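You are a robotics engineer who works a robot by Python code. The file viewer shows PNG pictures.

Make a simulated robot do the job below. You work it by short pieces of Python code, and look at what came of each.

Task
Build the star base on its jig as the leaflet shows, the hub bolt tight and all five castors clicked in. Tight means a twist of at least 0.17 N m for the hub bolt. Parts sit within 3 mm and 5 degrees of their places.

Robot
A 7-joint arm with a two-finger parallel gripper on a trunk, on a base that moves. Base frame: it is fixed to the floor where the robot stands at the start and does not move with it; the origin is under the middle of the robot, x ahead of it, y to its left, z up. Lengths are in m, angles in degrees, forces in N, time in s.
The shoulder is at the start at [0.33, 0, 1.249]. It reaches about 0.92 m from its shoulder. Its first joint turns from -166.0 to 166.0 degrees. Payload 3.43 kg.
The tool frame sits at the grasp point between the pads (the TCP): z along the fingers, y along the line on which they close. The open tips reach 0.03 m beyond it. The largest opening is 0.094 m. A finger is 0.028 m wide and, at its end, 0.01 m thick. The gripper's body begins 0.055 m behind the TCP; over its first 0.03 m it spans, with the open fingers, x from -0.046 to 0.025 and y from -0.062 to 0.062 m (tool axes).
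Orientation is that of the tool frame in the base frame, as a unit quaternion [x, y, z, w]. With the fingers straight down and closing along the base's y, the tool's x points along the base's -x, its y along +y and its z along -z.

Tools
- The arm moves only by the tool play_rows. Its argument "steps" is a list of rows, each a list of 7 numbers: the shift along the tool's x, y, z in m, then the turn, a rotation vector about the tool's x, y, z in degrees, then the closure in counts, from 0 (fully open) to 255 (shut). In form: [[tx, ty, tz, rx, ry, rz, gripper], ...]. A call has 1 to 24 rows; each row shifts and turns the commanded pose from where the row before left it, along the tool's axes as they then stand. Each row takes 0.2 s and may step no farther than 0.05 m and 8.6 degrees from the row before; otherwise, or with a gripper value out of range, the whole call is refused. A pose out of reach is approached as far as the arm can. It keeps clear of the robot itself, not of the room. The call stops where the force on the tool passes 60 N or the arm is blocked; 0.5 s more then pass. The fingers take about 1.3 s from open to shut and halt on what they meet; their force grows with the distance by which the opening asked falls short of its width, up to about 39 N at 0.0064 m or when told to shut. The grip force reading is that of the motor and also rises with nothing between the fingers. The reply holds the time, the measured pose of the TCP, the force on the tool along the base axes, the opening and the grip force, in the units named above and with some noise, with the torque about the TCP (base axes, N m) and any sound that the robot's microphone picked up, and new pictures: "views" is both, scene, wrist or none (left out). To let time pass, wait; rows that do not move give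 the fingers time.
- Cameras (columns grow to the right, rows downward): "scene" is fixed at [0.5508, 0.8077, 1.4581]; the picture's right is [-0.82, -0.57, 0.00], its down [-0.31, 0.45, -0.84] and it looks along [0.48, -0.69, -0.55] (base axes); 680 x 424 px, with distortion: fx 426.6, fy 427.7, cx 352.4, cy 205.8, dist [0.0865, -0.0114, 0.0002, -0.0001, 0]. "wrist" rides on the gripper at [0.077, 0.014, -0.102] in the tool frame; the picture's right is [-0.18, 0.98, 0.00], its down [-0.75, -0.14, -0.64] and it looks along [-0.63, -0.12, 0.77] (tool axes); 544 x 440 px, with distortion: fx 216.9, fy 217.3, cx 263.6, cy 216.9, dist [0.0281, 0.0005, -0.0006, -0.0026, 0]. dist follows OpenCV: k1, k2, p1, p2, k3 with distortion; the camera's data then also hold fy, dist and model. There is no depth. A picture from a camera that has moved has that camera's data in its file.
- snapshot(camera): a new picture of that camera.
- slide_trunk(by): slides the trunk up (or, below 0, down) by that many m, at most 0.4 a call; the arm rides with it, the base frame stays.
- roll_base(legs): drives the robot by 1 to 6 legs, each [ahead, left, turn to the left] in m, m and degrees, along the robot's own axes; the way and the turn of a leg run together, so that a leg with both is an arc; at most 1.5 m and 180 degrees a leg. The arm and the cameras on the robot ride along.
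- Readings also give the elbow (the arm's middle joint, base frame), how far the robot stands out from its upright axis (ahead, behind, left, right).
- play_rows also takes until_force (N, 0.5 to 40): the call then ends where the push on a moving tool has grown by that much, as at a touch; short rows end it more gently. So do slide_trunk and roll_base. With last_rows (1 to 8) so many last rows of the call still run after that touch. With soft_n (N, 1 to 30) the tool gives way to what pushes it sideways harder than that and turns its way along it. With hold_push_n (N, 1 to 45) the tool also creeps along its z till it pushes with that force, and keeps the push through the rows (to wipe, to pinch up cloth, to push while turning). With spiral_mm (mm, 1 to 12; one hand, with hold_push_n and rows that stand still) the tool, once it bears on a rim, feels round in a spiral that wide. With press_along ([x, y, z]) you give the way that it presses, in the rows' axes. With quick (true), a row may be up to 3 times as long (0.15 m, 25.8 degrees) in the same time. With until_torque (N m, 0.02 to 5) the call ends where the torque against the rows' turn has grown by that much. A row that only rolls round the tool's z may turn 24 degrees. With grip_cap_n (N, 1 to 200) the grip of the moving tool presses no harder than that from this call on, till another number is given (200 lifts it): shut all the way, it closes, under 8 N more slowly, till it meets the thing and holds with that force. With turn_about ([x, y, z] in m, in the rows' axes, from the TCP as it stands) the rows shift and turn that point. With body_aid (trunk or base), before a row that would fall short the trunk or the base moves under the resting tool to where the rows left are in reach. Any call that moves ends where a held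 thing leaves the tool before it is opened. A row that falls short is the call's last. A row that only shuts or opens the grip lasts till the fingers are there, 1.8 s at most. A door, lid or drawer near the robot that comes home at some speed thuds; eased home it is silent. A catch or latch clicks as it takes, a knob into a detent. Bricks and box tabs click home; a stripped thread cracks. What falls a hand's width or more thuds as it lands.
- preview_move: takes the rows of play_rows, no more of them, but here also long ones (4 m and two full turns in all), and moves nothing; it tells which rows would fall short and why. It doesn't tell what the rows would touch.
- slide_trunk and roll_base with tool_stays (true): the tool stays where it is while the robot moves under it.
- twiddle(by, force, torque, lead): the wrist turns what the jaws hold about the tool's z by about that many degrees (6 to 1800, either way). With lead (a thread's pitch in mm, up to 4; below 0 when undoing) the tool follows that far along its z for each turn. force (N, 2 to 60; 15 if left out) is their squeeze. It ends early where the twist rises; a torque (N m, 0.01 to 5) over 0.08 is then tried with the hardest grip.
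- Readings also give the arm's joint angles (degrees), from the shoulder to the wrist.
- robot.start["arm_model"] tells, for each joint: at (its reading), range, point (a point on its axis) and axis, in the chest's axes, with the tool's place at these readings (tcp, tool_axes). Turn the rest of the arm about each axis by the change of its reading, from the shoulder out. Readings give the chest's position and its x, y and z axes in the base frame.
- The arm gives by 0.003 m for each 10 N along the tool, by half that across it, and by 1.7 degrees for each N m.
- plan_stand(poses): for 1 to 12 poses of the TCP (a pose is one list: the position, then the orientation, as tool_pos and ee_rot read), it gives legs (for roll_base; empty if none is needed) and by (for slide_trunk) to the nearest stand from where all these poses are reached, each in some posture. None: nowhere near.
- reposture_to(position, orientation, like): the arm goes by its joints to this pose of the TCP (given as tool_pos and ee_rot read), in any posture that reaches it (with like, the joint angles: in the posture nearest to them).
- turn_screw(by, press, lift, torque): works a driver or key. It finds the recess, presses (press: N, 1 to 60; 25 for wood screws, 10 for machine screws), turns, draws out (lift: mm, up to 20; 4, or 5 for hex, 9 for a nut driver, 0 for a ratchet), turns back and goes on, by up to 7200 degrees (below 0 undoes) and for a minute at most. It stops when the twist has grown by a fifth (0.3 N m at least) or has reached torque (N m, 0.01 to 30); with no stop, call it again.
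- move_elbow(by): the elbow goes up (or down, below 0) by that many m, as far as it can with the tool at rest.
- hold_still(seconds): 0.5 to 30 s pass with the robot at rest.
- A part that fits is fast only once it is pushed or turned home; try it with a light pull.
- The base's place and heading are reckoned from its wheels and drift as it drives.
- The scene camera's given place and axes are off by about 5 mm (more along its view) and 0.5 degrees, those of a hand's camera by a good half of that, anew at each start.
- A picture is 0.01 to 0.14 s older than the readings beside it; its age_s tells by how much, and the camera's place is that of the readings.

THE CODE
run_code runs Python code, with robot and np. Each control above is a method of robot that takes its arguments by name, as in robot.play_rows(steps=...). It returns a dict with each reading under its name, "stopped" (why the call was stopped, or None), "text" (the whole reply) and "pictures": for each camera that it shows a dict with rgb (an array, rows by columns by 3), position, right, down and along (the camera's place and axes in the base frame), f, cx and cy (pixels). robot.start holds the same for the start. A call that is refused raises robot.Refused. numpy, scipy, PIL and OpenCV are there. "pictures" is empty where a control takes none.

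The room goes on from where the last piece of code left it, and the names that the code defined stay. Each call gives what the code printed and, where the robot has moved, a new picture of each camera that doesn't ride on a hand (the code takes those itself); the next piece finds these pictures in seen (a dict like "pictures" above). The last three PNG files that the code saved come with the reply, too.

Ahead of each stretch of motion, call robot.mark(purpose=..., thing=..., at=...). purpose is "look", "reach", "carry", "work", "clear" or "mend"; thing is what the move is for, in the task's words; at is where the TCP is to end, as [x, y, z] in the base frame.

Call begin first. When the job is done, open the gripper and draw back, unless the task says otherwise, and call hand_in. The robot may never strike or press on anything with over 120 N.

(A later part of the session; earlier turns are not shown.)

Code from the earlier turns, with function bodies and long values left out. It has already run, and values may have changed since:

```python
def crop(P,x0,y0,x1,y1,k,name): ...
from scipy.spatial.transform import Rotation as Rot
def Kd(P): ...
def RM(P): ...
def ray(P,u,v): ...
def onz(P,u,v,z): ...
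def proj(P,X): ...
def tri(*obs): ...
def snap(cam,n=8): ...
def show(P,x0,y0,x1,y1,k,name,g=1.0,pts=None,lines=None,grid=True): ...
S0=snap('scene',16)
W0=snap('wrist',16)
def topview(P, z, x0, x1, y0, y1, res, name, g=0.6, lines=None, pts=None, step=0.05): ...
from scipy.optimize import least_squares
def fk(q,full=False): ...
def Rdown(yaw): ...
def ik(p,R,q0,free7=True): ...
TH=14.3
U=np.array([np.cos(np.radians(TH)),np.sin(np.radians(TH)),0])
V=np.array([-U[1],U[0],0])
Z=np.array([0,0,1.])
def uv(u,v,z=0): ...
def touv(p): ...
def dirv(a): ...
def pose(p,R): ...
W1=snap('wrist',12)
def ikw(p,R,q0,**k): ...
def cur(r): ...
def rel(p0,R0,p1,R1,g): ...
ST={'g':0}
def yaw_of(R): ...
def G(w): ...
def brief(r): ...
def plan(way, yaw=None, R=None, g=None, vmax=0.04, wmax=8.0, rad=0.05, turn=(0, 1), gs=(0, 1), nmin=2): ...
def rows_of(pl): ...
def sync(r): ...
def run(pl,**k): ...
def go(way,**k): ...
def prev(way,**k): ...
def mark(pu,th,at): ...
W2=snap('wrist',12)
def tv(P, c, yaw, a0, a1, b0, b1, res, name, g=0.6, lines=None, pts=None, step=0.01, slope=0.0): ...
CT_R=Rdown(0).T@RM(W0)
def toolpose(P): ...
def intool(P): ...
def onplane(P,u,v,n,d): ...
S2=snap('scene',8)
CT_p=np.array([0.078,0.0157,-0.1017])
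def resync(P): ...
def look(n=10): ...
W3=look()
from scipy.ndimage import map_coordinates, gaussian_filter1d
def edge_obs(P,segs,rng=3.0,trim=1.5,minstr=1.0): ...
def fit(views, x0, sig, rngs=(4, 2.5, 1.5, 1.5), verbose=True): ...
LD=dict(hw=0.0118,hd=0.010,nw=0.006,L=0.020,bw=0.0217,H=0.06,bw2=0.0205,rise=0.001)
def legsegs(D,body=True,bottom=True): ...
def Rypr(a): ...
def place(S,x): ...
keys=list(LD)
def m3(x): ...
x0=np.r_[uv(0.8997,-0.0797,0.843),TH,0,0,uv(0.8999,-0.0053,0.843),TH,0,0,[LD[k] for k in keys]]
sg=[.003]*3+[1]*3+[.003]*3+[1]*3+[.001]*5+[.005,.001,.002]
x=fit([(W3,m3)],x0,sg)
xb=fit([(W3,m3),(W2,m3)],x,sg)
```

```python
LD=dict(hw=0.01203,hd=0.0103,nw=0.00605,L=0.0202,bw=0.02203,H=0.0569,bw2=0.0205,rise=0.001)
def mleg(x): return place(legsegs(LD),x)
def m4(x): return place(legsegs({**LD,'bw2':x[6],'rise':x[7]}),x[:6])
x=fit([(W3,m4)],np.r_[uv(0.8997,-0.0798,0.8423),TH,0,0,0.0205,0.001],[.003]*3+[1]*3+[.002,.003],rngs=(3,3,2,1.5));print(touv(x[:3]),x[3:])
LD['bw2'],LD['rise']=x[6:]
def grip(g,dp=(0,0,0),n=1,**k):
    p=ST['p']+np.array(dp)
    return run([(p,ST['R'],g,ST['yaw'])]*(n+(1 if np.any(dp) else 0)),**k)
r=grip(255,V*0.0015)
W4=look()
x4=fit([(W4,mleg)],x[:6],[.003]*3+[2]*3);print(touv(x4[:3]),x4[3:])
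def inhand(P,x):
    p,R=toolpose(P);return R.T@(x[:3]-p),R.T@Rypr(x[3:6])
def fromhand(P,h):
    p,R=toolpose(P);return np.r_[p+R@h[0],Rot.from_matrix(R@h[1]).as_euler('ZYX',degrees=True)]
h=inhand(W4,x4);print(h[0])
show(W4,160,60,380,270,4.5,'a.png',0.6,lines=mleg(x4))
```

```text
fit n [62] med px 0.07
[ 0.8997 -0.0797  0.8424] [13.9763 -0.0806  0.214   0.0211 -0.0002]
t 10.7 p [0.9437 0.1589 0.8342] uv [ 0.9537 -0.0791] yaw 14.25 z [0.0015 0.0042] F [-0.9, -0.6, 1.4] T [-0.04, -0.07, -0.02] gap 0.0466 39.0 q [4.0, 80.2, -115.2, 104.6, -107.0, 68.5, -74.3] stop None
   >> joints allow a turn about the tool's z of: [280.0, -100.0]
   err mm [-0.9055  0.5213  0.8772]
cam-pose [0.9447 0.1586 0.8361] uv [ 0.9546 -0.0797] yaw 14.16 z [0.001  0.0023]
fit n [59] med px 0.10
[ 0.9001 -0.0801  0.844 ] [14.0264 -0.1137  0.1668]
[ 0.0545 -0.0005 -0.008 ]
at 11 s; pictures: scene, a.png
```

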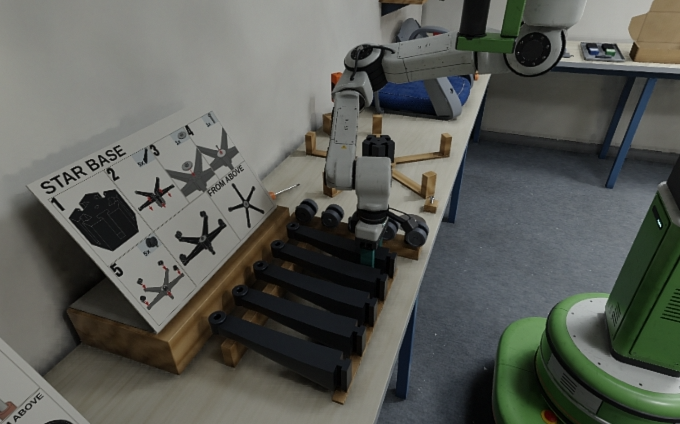

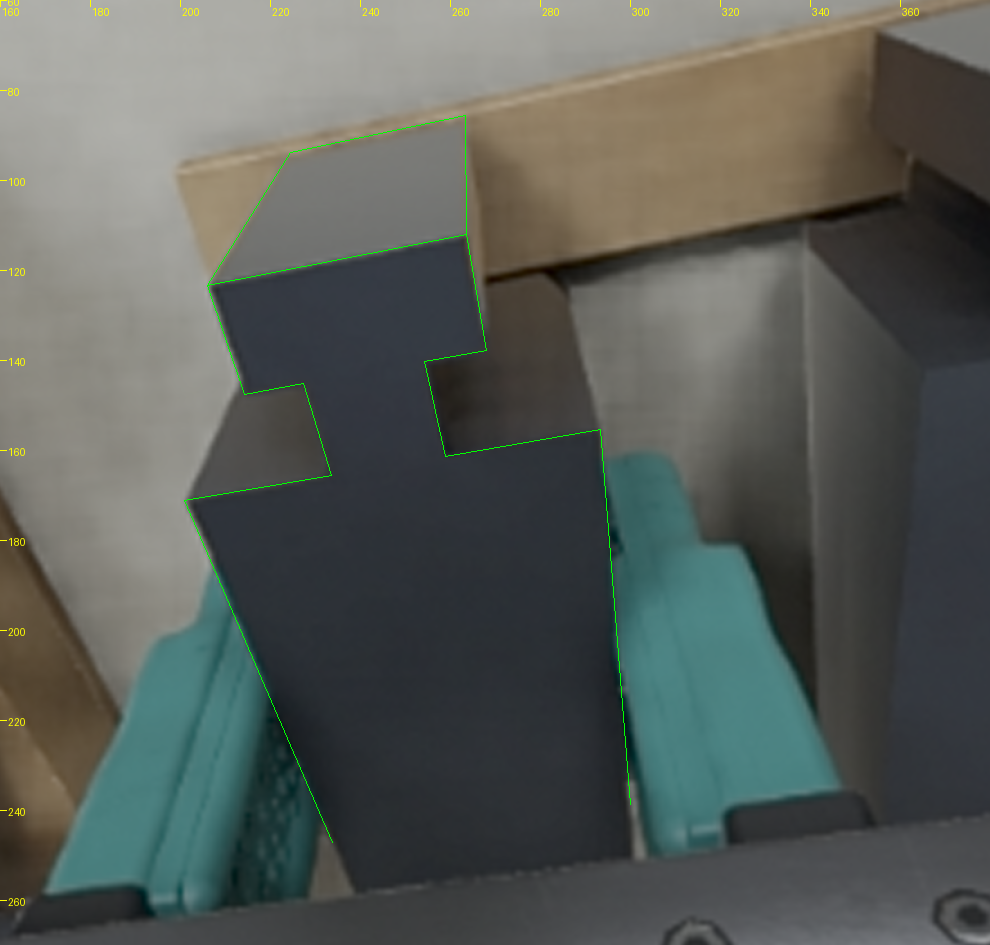

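```python
HUB=np.array([1.2177,-0.3205,0.867]);HY=14.4
tgt=HUB+(0.026+0.0545)*dirv(HY);tgt[2]=0.936
def up(p,z): return np.array([p[0],p[1],z])
way=[up(ST['p'],1.0),up(tgt,1.0),tgt]
ok=prev(way[:-1]+[up(tgt,0.85)],yaw=HY)
if ok:
    mark('carry','first leg',up(tgt,0.859))
    r=go(way,yaw=HY,vmax=0.04,turn=(0.2,0.8))
    W5=look();x5=fit([(W5,mleg)],fromhand(W5,h),[.003]*3+[2]*3);print(x5,inhand(W5,x5)[0])
    show(W5,100,0,420,280,3.5,'a.png',0.5,lines=mleg(x5))
```

```text
24 every row is in reach
t 12.0 p [0.9453 0.1519 0.9679] uv [ 0.9535 -0.0863] yaw 14.25 z [-0.0045  0.0035] F [-0.9, -0.3, 0.6] T [0.03, 0.02, 0.01] gap 0.0287 0.0 q [7.9, 92.0, -103.5, 114.1, -93.6, 76.5, -74.0] stop stopped in row 5: the held thing left the tool; the commanded pose is now the measured one
   >> joints allow a turn about the tool's z of: [250.0, -90.0]
   >> stopped in row 5: the held thing left the tool; the commanded pose is now the measured one
   err mm [-350.3709  452.3805   31.9   ]
cam-pose [0.9488 0.1529 0.9671] uv [ 0.9572 -0.0862] yaw 14.24 z [-0.0059  0.0017]
fit n [43] med px 0.14
[ 0.8975  0.1378  0.9737 14.0284  1.6223  5.0465] [ 0.0535 -0.0021 -0.0063]
at 12 s; pictures: scene, a.png
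```

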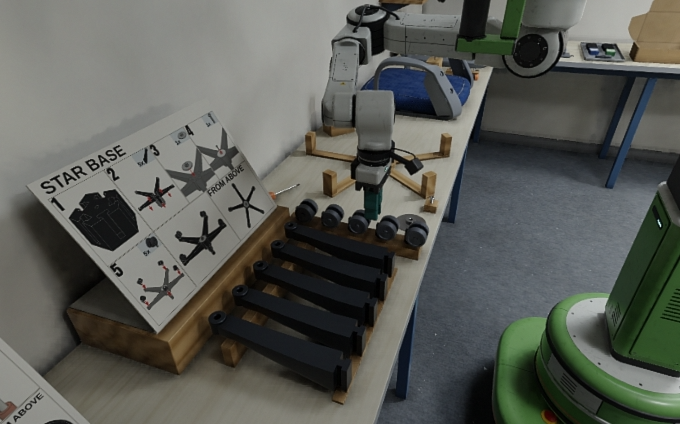

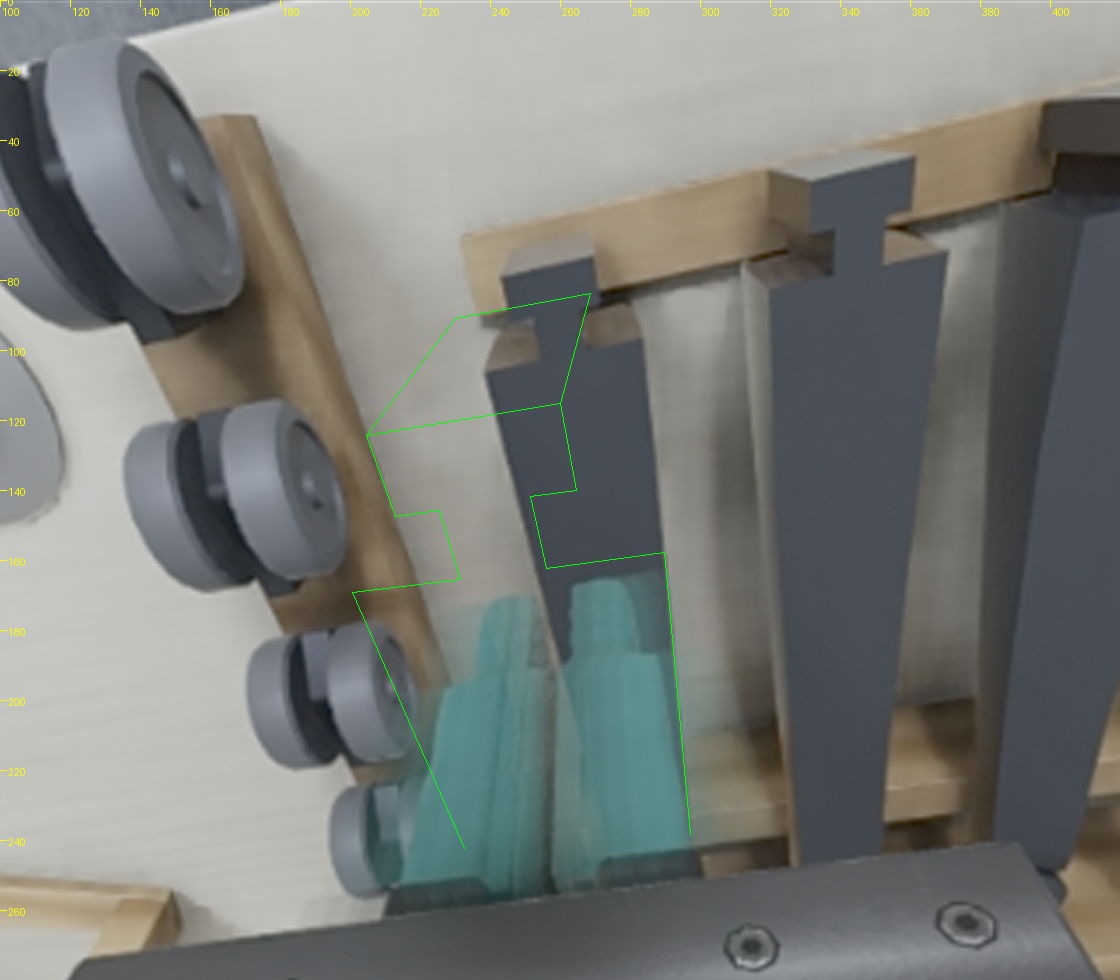

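```python
W5=look();x5=fit([(W5,mleg)],x4,[.004]*3+[2]*3,rngs=(5,4,2.5,1.5));print(touv(x5[:3]),x5[3:])
show(W5,190,50,330,270,5,'a.png',0.6,lines=mleg(x5))
S5=snap('scene',10);show(S5,275,150,435,300,7,'b.png',0.55)
show(W5,200,155,320,265,9,'c.png',0.8)
```

```text
cam-pose [0.9488 0.1529 0.9671] uv [ 0.9572 -0.0862] yaw 14.24 z [-0.0061  0.0016]
fit n [28] med px 0.19
[ 0.8967 -0.0814  0.8401] [14.3448 -4.3919  4.4021]
at 12 s; pictures: a.png, b.png, c.png
```

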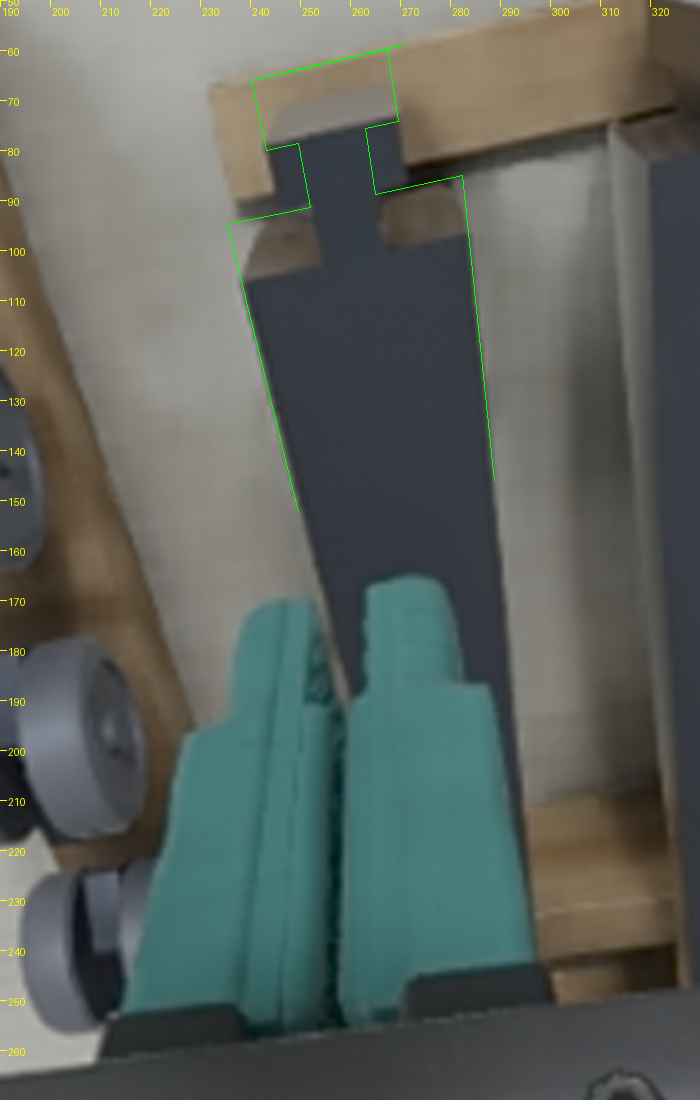

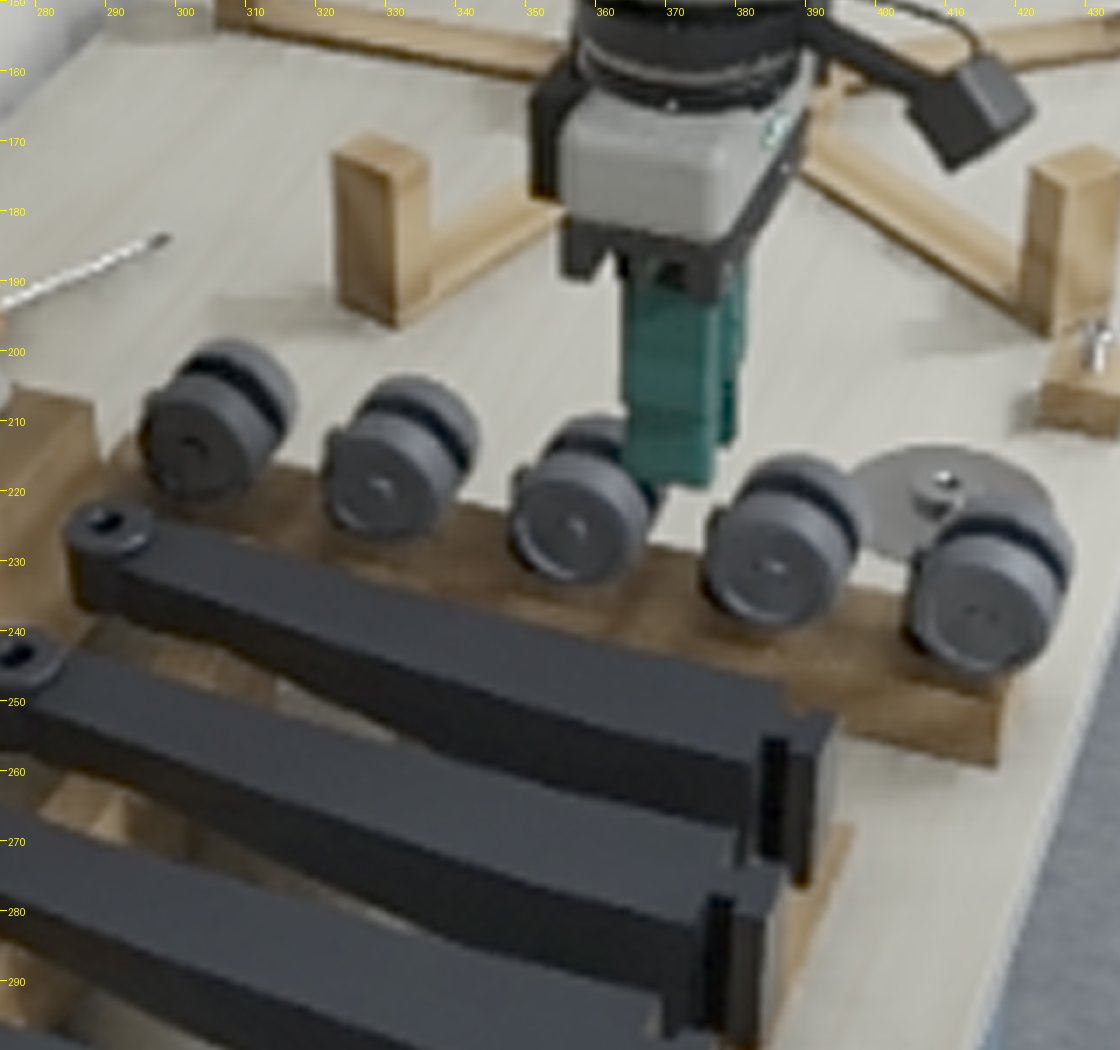

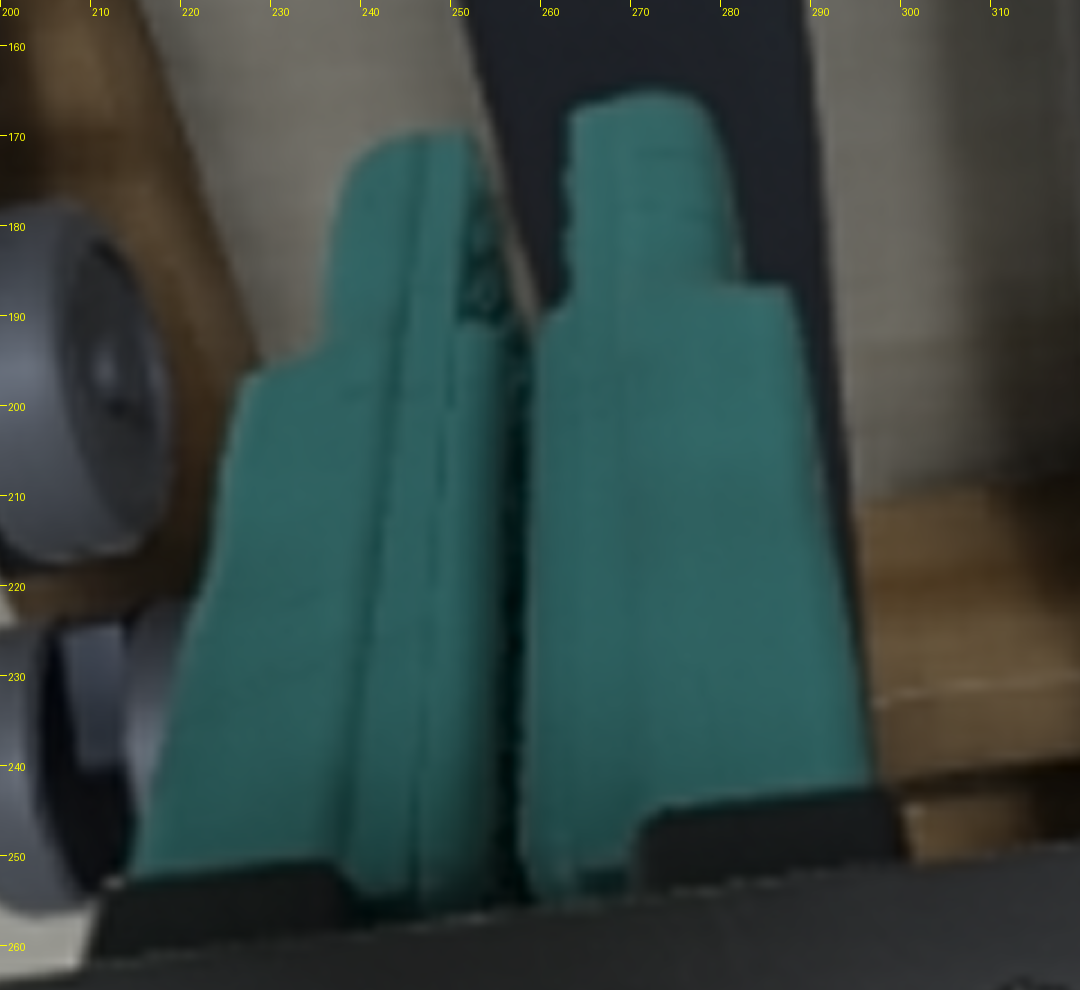

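```python
a=onz(W5,256,75.8,0.8423);print(touv(a))
x5=fit([(W5,mleg)],np.r_[a,TH,0,0],[.002]*3+[2,.5,.5],rngs=(3,2.5,1.5));print(touv(x5[:3]),x5[3:])
sk=onz(S5,290.3,224.6,0.866);print('socket',touv(sk),touv(onz(S0,292.8,225.3,0.866)))
for px in[(252,191),(262,189),(252,170),(263.5,167)]: print(px,onplane(intool(W5),*px,[1,0,0],0.014),onplane(intool(W5),*px,[1,0,0],0.012))
# side profile of the last leg from the scene picture
def sideview(P,o,e1,a0,a1,z0,z1,res,name,g=0.5):
    Rr=np.array([Z,-e1,np.cross(Z,-e1)]).T;Q=dict(P);Q['position']=Rr.T@(P['position']-o)
    for k in('right','down','along'):Q[k]=Rr.T@P[k]
    topview(Q,0,z0,z1,-a1,-a0,res,name,g,step=0.02)
sideview(S0,uv(0.9,0.219+0.022),dirv(TH-1.9),-0.02,0.28,0.77,0.89,0.00027,'b.png')
show(W5,190,50,330,270,5,'a.png',0.6,lines=mleg(x5))
```

```text
[ 0.9057 -0.0813  0.8423]
fit n [30] med px 0.05
[ 0.906  -0.0814  0.8409] [14.4796 -0.2225  0.2735]
socket [ 1.1583 -0.0798  0.866 ] [ 1.1515 -0.0793  0.866 ]
(252, 191) [ 0.014  -0.0026 -0.    ] [ 0.012  -0.0032  0.0031]
(262, 189) [0.014  0.003  0.0004] [0.012  0.0026 0.0036]
(252, 170) [ 0.014  -0.0036  0.0247] [ 0.012  -0.0042  0.0286]
(263.5, 167) [0.014  0.0039 0.0261] [0.012  0.0035 0.0301]
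at 12 s; pictures: b.png, a.png
```

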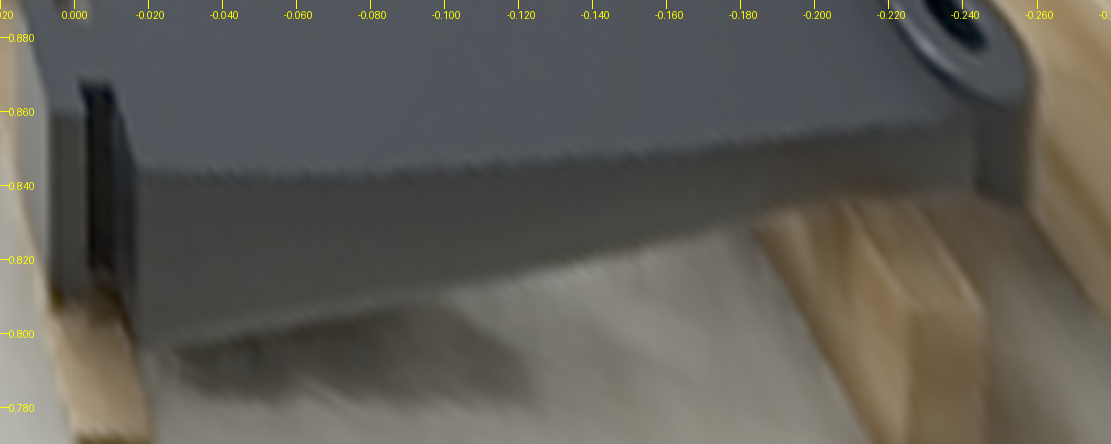

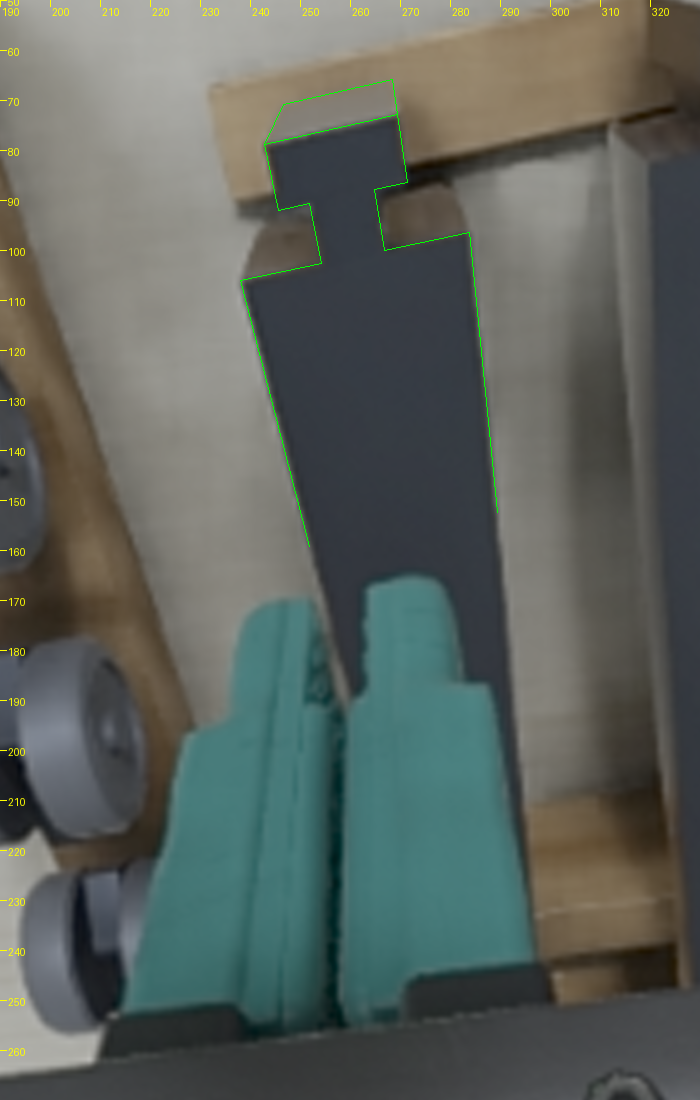

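```python
gp=up(x5[:3]+0.078*dirv(14.5),0.8475)
mark('mend','first leg',gp)
r=go([up(gp,0.92),gp],yaw=14.5,g=G(0.060),vmax=0.013,turn=(0,0.5))
W6=look();x6=fit([(W6,mleg)],x5,[.003]*3+[2,.5,.5],rngs=(5,4,2.5,1.5));print(touv(x6[:3]),x6[3:],inhand(W6,x6)[0])
show(W6,140,0,400,270,4,'a.png',0.6,lines=mleg(x6))
```

```text
t 15.1 p [0.971  0.1639 0.8477] uv [ 0.9814 -0.081 ] yaw 14.71 z [-0.0047  0.0054] F [0.1, 0.7, -1.0] T [0.0, 0.0, 0.03] gap 0.0599 0.1 q [5.9, 82.0, -113.8, 102.6, -103.8, 68.6, -80.0] stop None
   >> joints allow a turn about the tool's z of: [280.0, -90.0]
   err mm [-2.5312 -0.5394  0.2   ]
cam-pose [0.9726 0.1638 0.8469] uv [ 0.983  -0.0815] yaw 14.74 z [-0.0019  0.0025]
fit n [67] med px 0.06
[ 0.9052 -0.0815  0.8415] [14.6153 -0.057   0.0031] [0.0778 0.0006 0.0054]
at 15 s; pictures: scene, a.png
```

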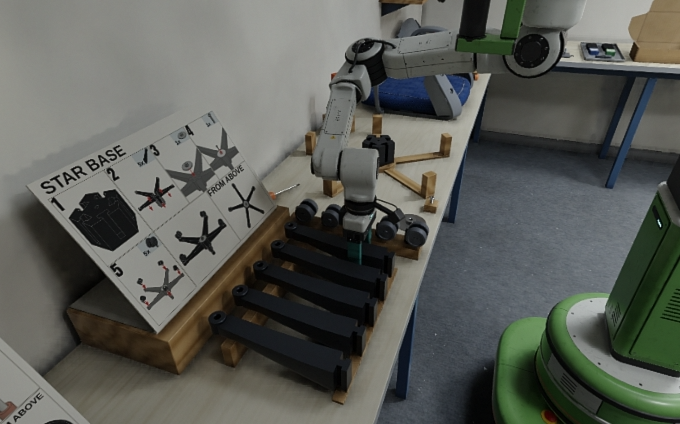

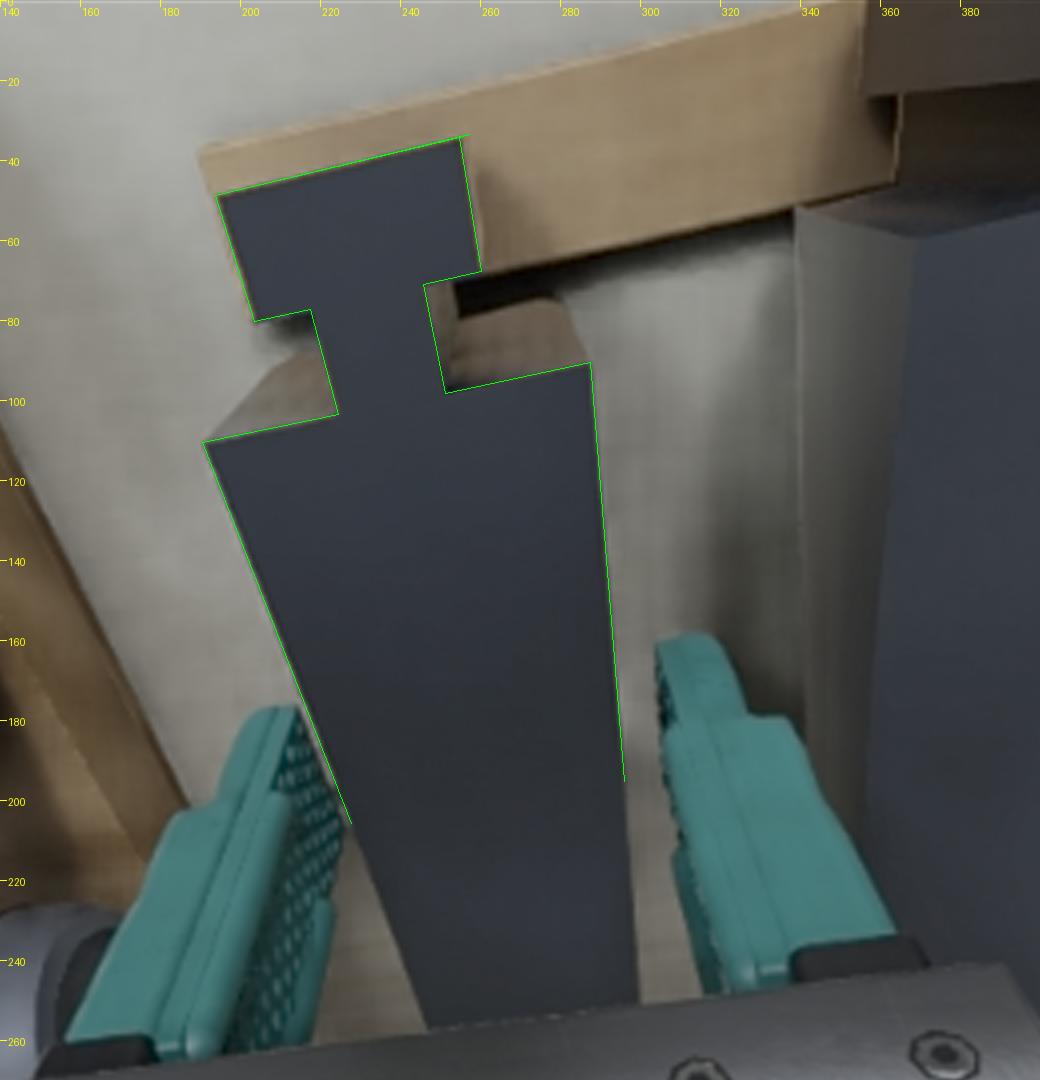

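```python
r=grip(255)
W7=look();x7=fit([(W7,mleg)],x6,[.003]*3+[2,.5,.5]);h=inhand(W7,x7);print(touv(x7[:3]),x7[3:],h[0])
mark('carry','first leg',up(HUB+0.104*dirv(HY),0.872))
r=go([ST['p']+Z*0.03],vmax=0.008)
W8=look();x8=fit([(W8,mleg)],fromhand(W8,h),[.003]*3+[2,3,1],rngs=(6,4,2.5,1.5));print(touv(x8[:3]),x8[3:],inhand(W8,x8)[0])
show(W8,140,0,400,270,4,'a.png',0.6,lines=mleg(x8))
S8=snap('scene',8);show(S8,275,150,435,300,7,'b.png',0.55,pts=[sk+Z*0.03])
```

```text
t 16.3 p [0.9711 0.1642 0.8479] uv [ 0.9816 -0.0807] yaw 14.70 z [-0.0025  0.0037] F [-0.4, -0.7, 1.1] T [-0.02, -0.03, 0.01] gap 0.0457 38.1 q [5.9, 82.1, -113.8, 102.5, -103.6, 68.7, -80.0] stop None
   >> mean force: [-0.62, -0.26, 0.58]
   >> joints allow a turn about the tool's z of: [280.0, -90.0]
   err mm [-1.5324  0.3906  1.0406]
cam-pose [0.9727 0.1641 0.847 ] uv [ 0.9831 -0.0812] yaw 14.72 z [-0.0024  0.0007]
fit n [68] med px 0.08
[ 0.9052 -0.0826  0.8416] [14.7605  0.0867 -0.2835] [ 0.0779 -0.0008  0.0056]
t 17.7 p [0.9722 0.1642 0.8797] uv [ 0.9826 -0.081 ] yaw 14.71 z [-0.0045  0.0035] F [0.4, 0.0, -2.8] T [-0.06, 0.1, 0.0] gap 0.0457 37.9 q [6.4, 84.9, -111.5, 104.7, -100.8, 70.4, -79.8] stop None
   >> joints allow a turn about the tool's z of: [270.0, -90.0]
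   err mm [-0.4858  0.09    2.6863]
cam-pose [0.9722 0.1658 0.8777] uv [ 0.9831 -0.0795] yaw 14.71 z [-0.0049  0.0017]
fit n [68] med px 0.15
[ 0.9059 -0.081   0.8783] [14.8354 -0.1542  0.9232] [ 0.0771 -0.001  -0.0002]
at 18 s; pictures: scene, a.png, b.png
```

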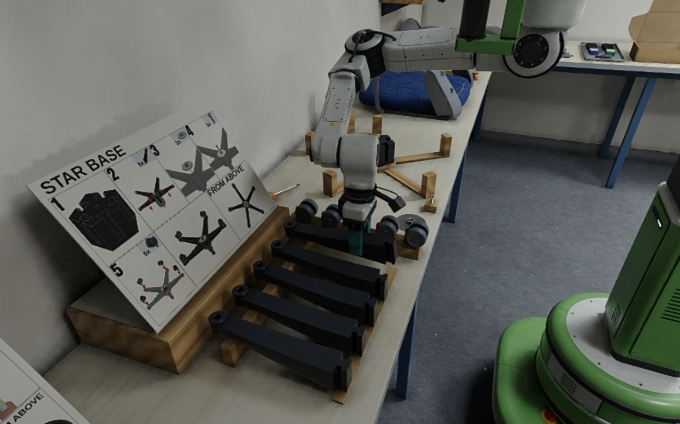

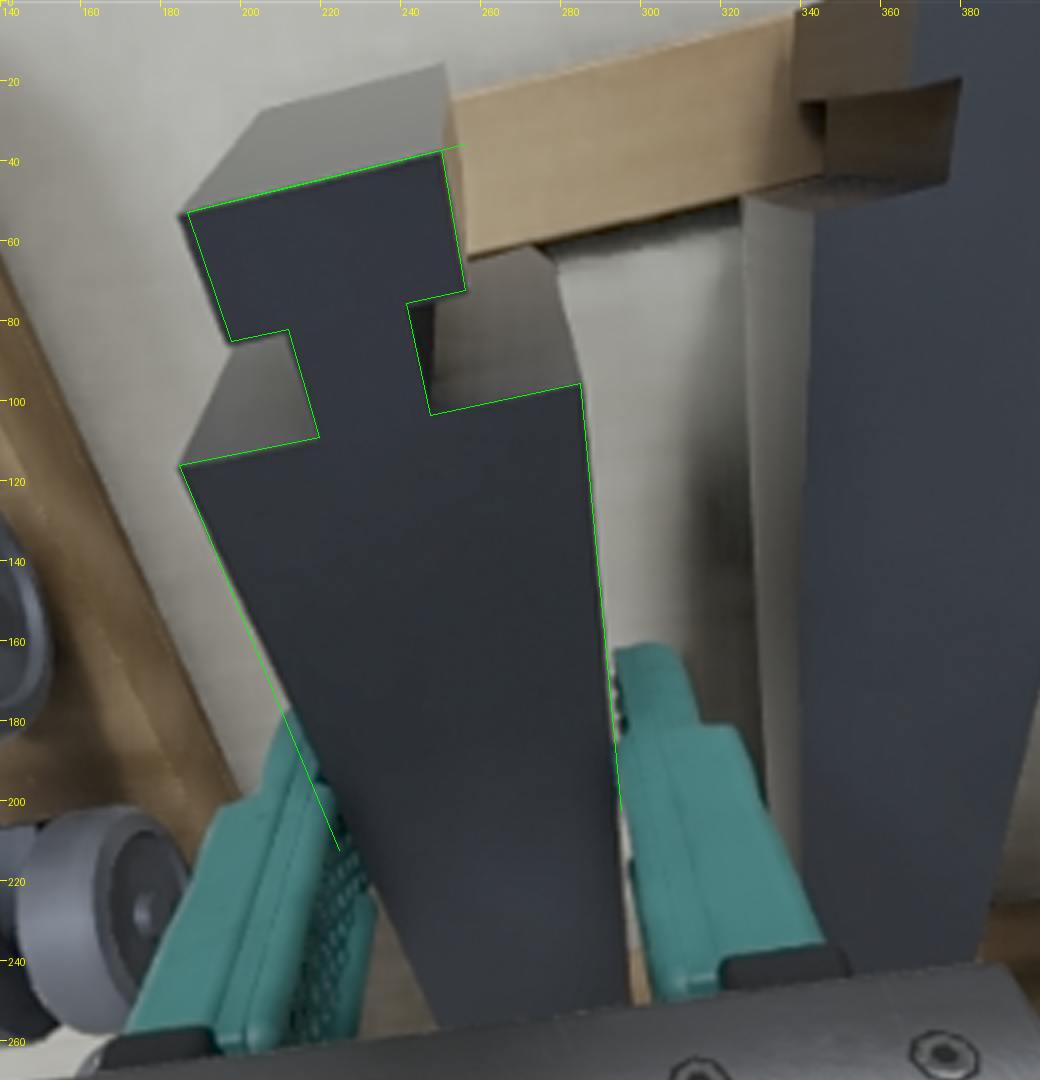

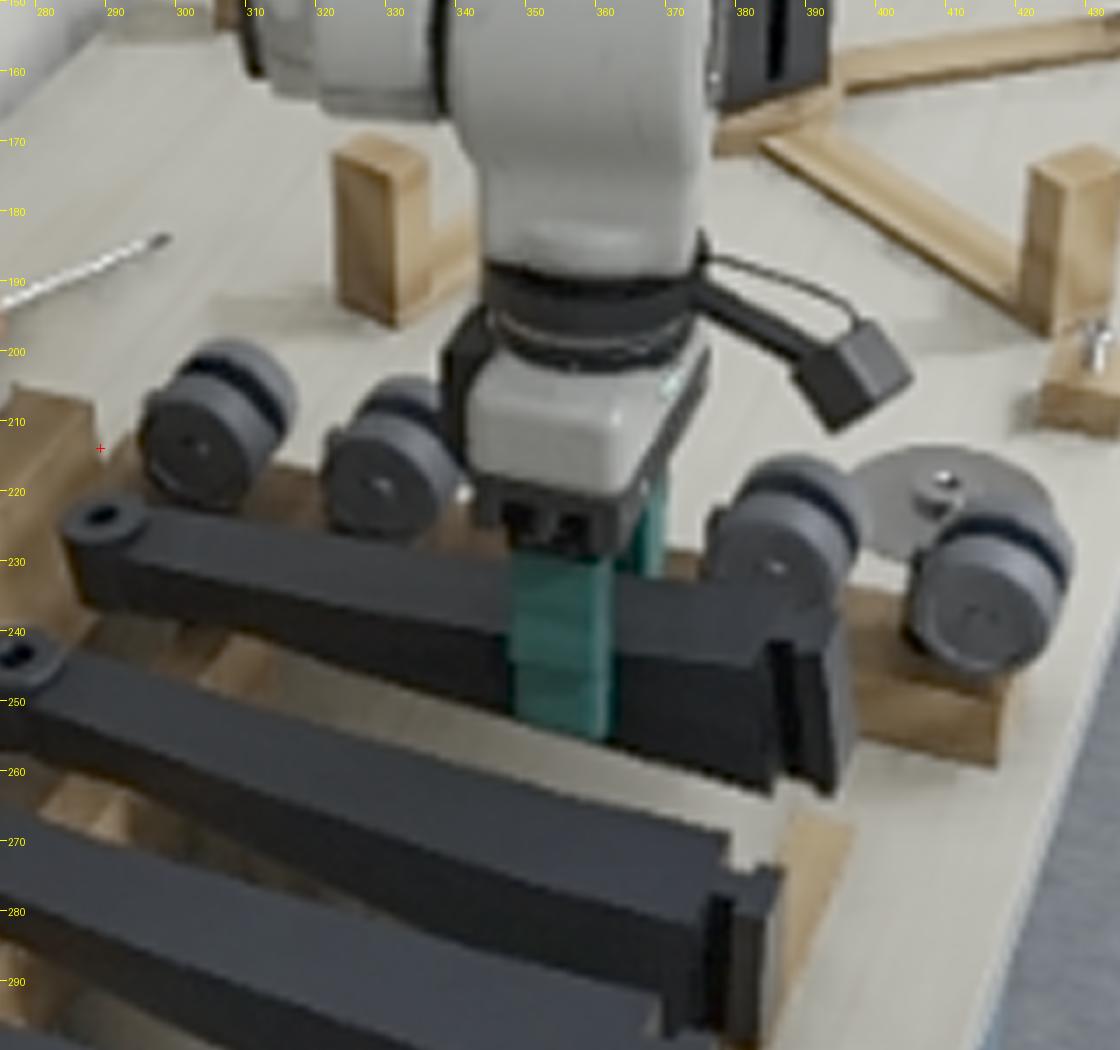

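```python
r=robot.hold_still(seconds=1.0);brief(r)
W9=look()
a=onplane(intool(W9),217.5,45.5,[0,0,1],-0.004);p,R=toolpose(W9)
x9=fit([(W9,mleg)],np.r_[p+R@a,14.8,9,0],[.003]*3+[2,3,1],rngs=(6,6,4,2.5,1.5));print(touv(x9[:3]),x9[3:],inhand(W9,x9)[0])
show(W9,140,0,400,270,4,'a.png',0.6,lines=mleg(x9))
show(W9,190,150,330,260,8,'b.png',0.6)
for a_ in(0.05,0.067,0.078,0.089): print(a_,R.T@(place(np.array([a_,0,0]),x9)-p))
print(touv(place(np.array([0.252,0,0.0235]),x9)),proj(S8,place(np.array([0.252,0,0.0235]),x9)))
```

```text
t 18.7 p [0.9721 0.1642 0.8796] uv [ 0.9825 -0.081 ] yaw 14.82 z [-0.0065  0.0032] F [-0.7, 0.6, -2.4] T [-0.05, 0.08, -0.04] gap 0.0457 38.5 q [6.4, 84.8, -111.5, 104.7, -100.8, 70.4, -79.8] stop None
   >> mean force: [-0.42, 0.32, -2.91]
cam-pose [0.9721 0.1658 0.8776] uv [ 0.9829 -0.0794] yaw 14.72 z [-0.0053  0.002 ]
fit n [72] med px 0.09
[ 0.9058 -0.0808  0.8825] [14.7622  8.1825 -0.1853] [ 0.0772 -0.0008 -0.0046]
0.05 [ 0.0276 -0.0008  0.0023]
0.067 [ 0.0108 -0.0008  0.0047]
0.078 [-0.0001 -0.0008  0.0062]
0.089 [-0.011  -0.0008  0.0077]
[ 1.1586 -0.0787  0.8699] [[289.8625 223.498 ]]
at 19 s; pictures: scene, a.png, b.png
```

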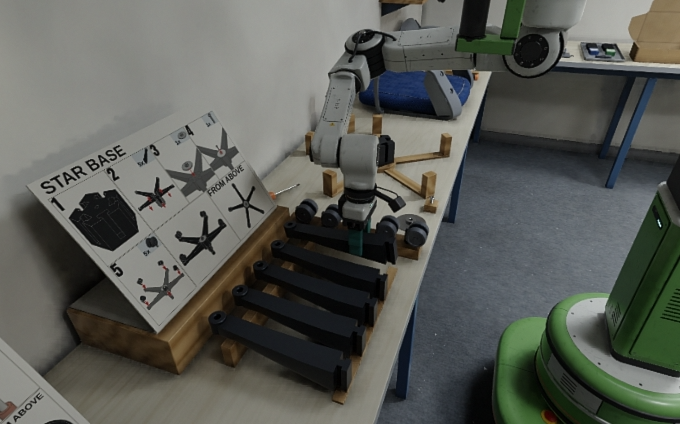

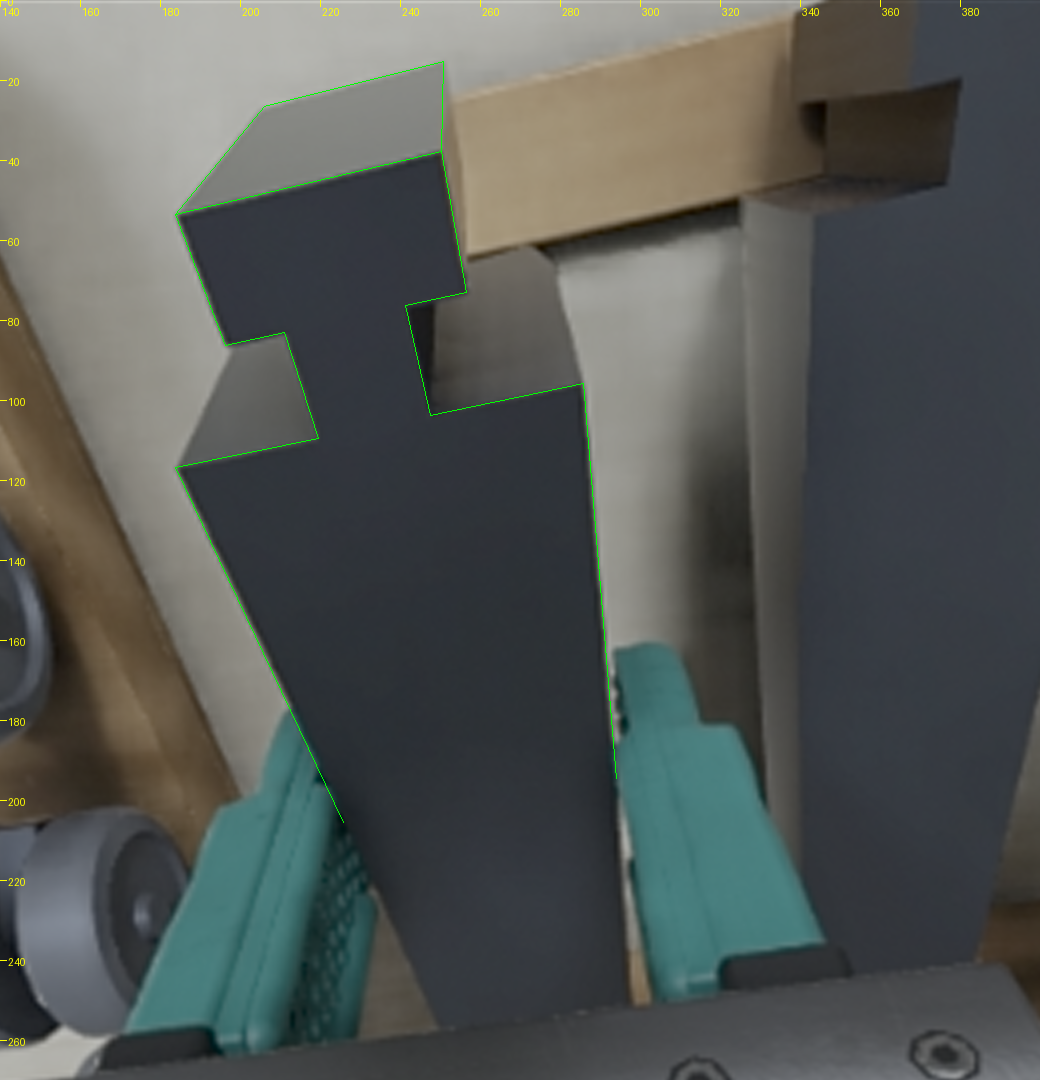

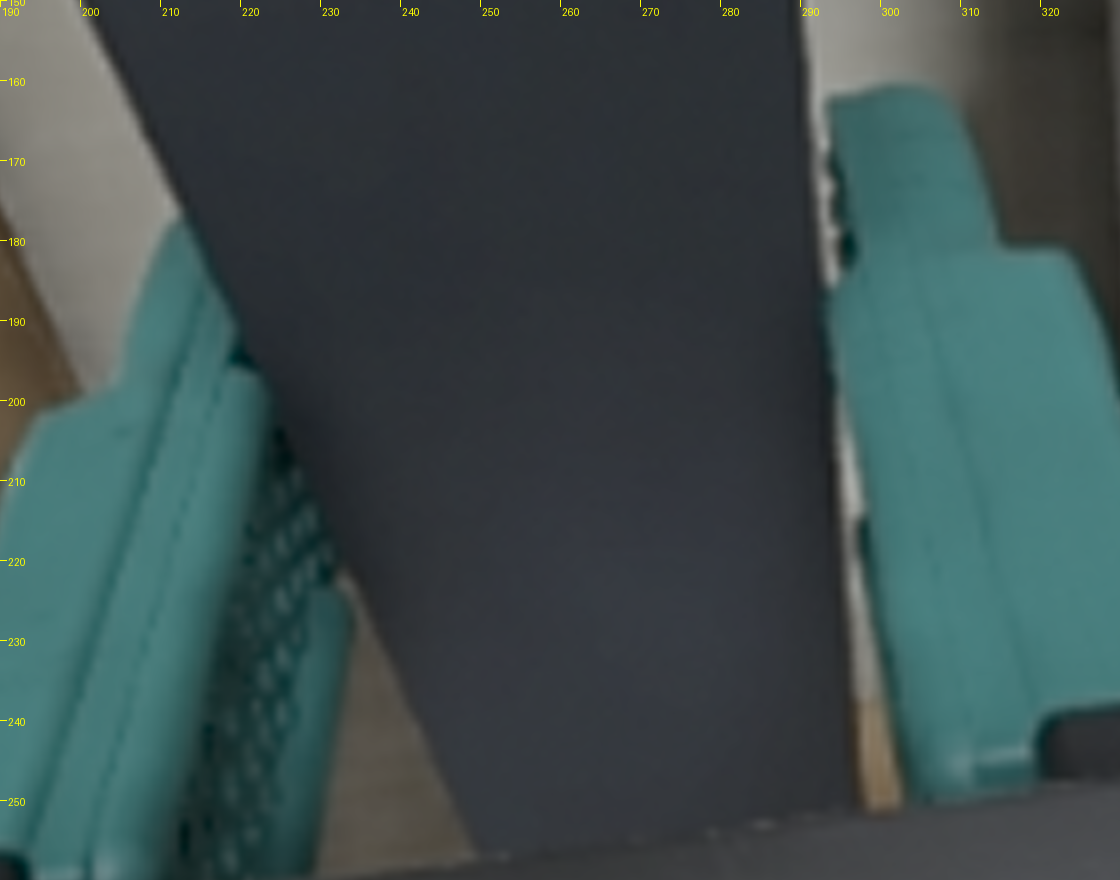

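```python
gp=up(uv(0.903,-0.082)+0.092*dirv(14.7),0.819)
mark('mend','first leg',gp)
r=go([ST['p']-Z*0.030-U*0.002],vmax=0.006)
r=grip(G(0.062))
W10=look();x10=fit([(W10,mleg)],np.r_[uv(0.903,-0.082,0.8416),14.7,0,0],[.003]*3+[2,.5,.5],rngs=(8,6,4,2.5,1.5));print(touv(x10[:3]),x10[3:],inhand(W10,x10)[0])
show(W10,140,0,400,270,4,'a.png',0.6,lines=mleg(x10))
```

```text
t 20.6 p [0.9705 0.165  0.8473] uv [ 0.9812 -0.0798] yaw 14.82 z [-0.0005  0.004 ] F [-1.0, 0.3, -2.6] T [0.0, -0.06, -0.01] gap 0.0457 39.2 q [5.5, 82.2, -113.9, 102.5, -103.6, 68.4, -79.6] stop None
   >> joints allow a turn about the tool's z of: [280.0, -90.0]
   err mm [ 0.3538 -0.3396 -0.2859]
t 21.6 p [0.9693 0.1649 0.8483] uv [ 0.98   -0.0796] yaw 14.70 z [-0.0028  0.0057] F [-0.2, -0.6, 0.0] T [-0.01, -0.01, 0.01] gap 0.062 0.0 q [5.5, 82.3, -113.9, 102.5, -103.6, 68.5, -79.7] stop None
   >> mean force: [-0.1, -0.52, -0.95]
   >> joints allow a turn about the tool's z of: [280.0, -90.0]
   err mm [-0.8462 -0.4396  0.7141]
cam-pose [0.9703 0.1647 0.848 ] uv [ 0.9809 -0.0801] yaw 14.70 z [-0.0011  0.002 ]
fit n [68] med px 0.05
[ 0.9029 -0.0814  0.8419] [14.8506  0.0977 -0.1657] [ 0.078  -0.0008  0.0062]
at 22 s; pictures: scene, a.png
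```

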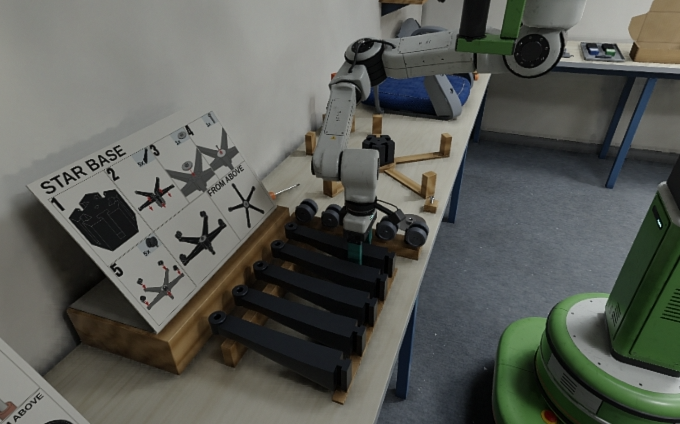

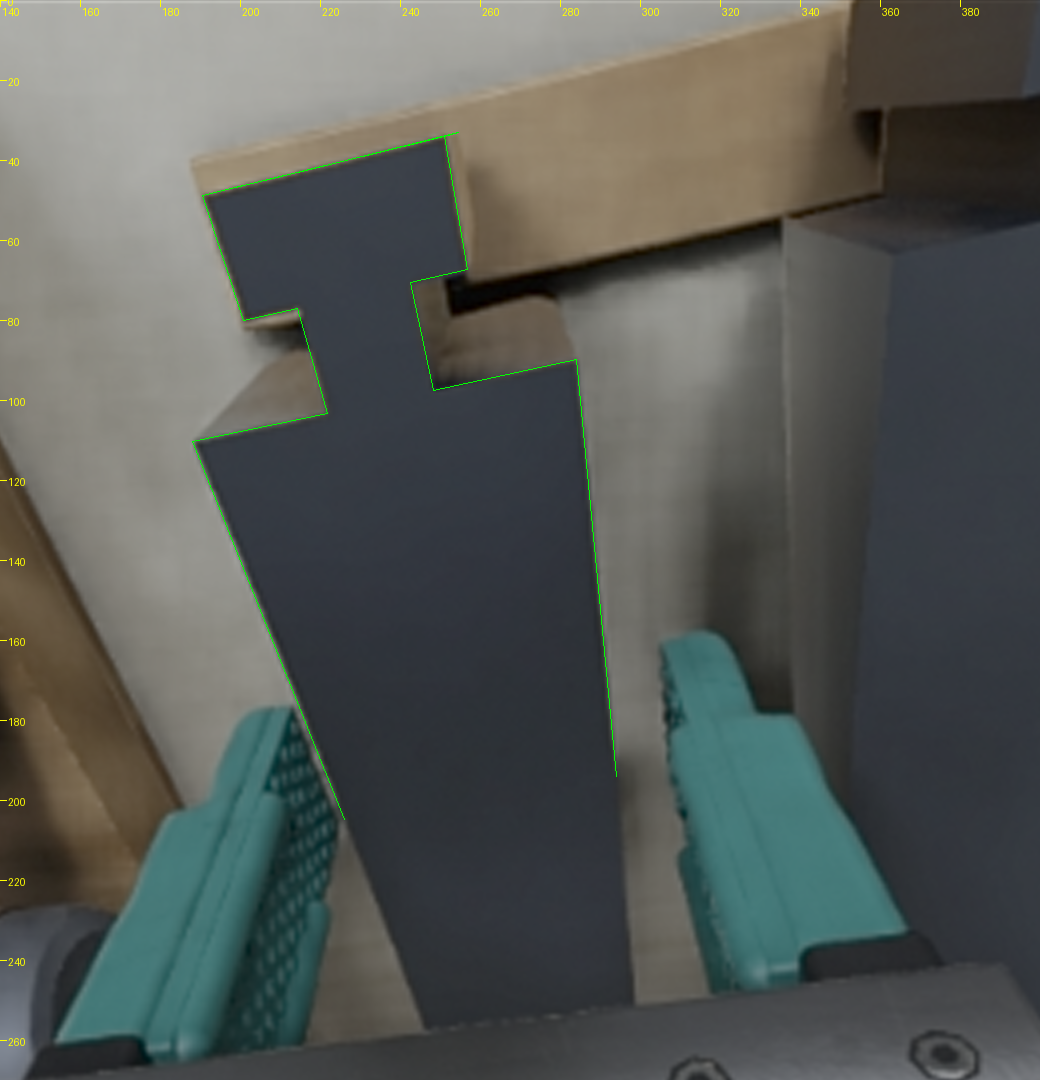

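```python
CT_p=np.array([0.078,0.0164,-0.1017]);resync(W10)
X,e=tri((W5,188.9,139.1),(W3,122,226),(S5,385,231));print(touv(X),e)
X,e=tri((W5,151.5,51),(S5,414.5,237));print(touv(X),e)
# gripper body's corners in the tool frame
p2,R2=toolpose(W2)
for a,b in[((379,143.5),(428,312)),((393,143),(122,274)),((376,167),(390,241))]:
    X,e=tri((S2,*a),(W2,*b));print(R2.T@(X-p2),e)
```

```text
cam-pose [0.9705 0.164  0.848 ] uv [ 0.9809 -0.0808] yaw 14.70 z [-0.0011  0.002 ]
[ 0.9465 -0.1617  0.8422] [0.5, 1.9, 1.8]
[ 0.8744 -0.1603  0.8463] [0.1, 0.1]
[ 0.0269  0.0375 -0.089 ] [9.7, 9.7]
[ 0.031  -0.0352 -0.0654] [3.1, 3.1]
[ 0.0214  0.0464 -0.0541] [0.3, 0.3]
at 22 s; pictures: none, as the robot has not moved
```

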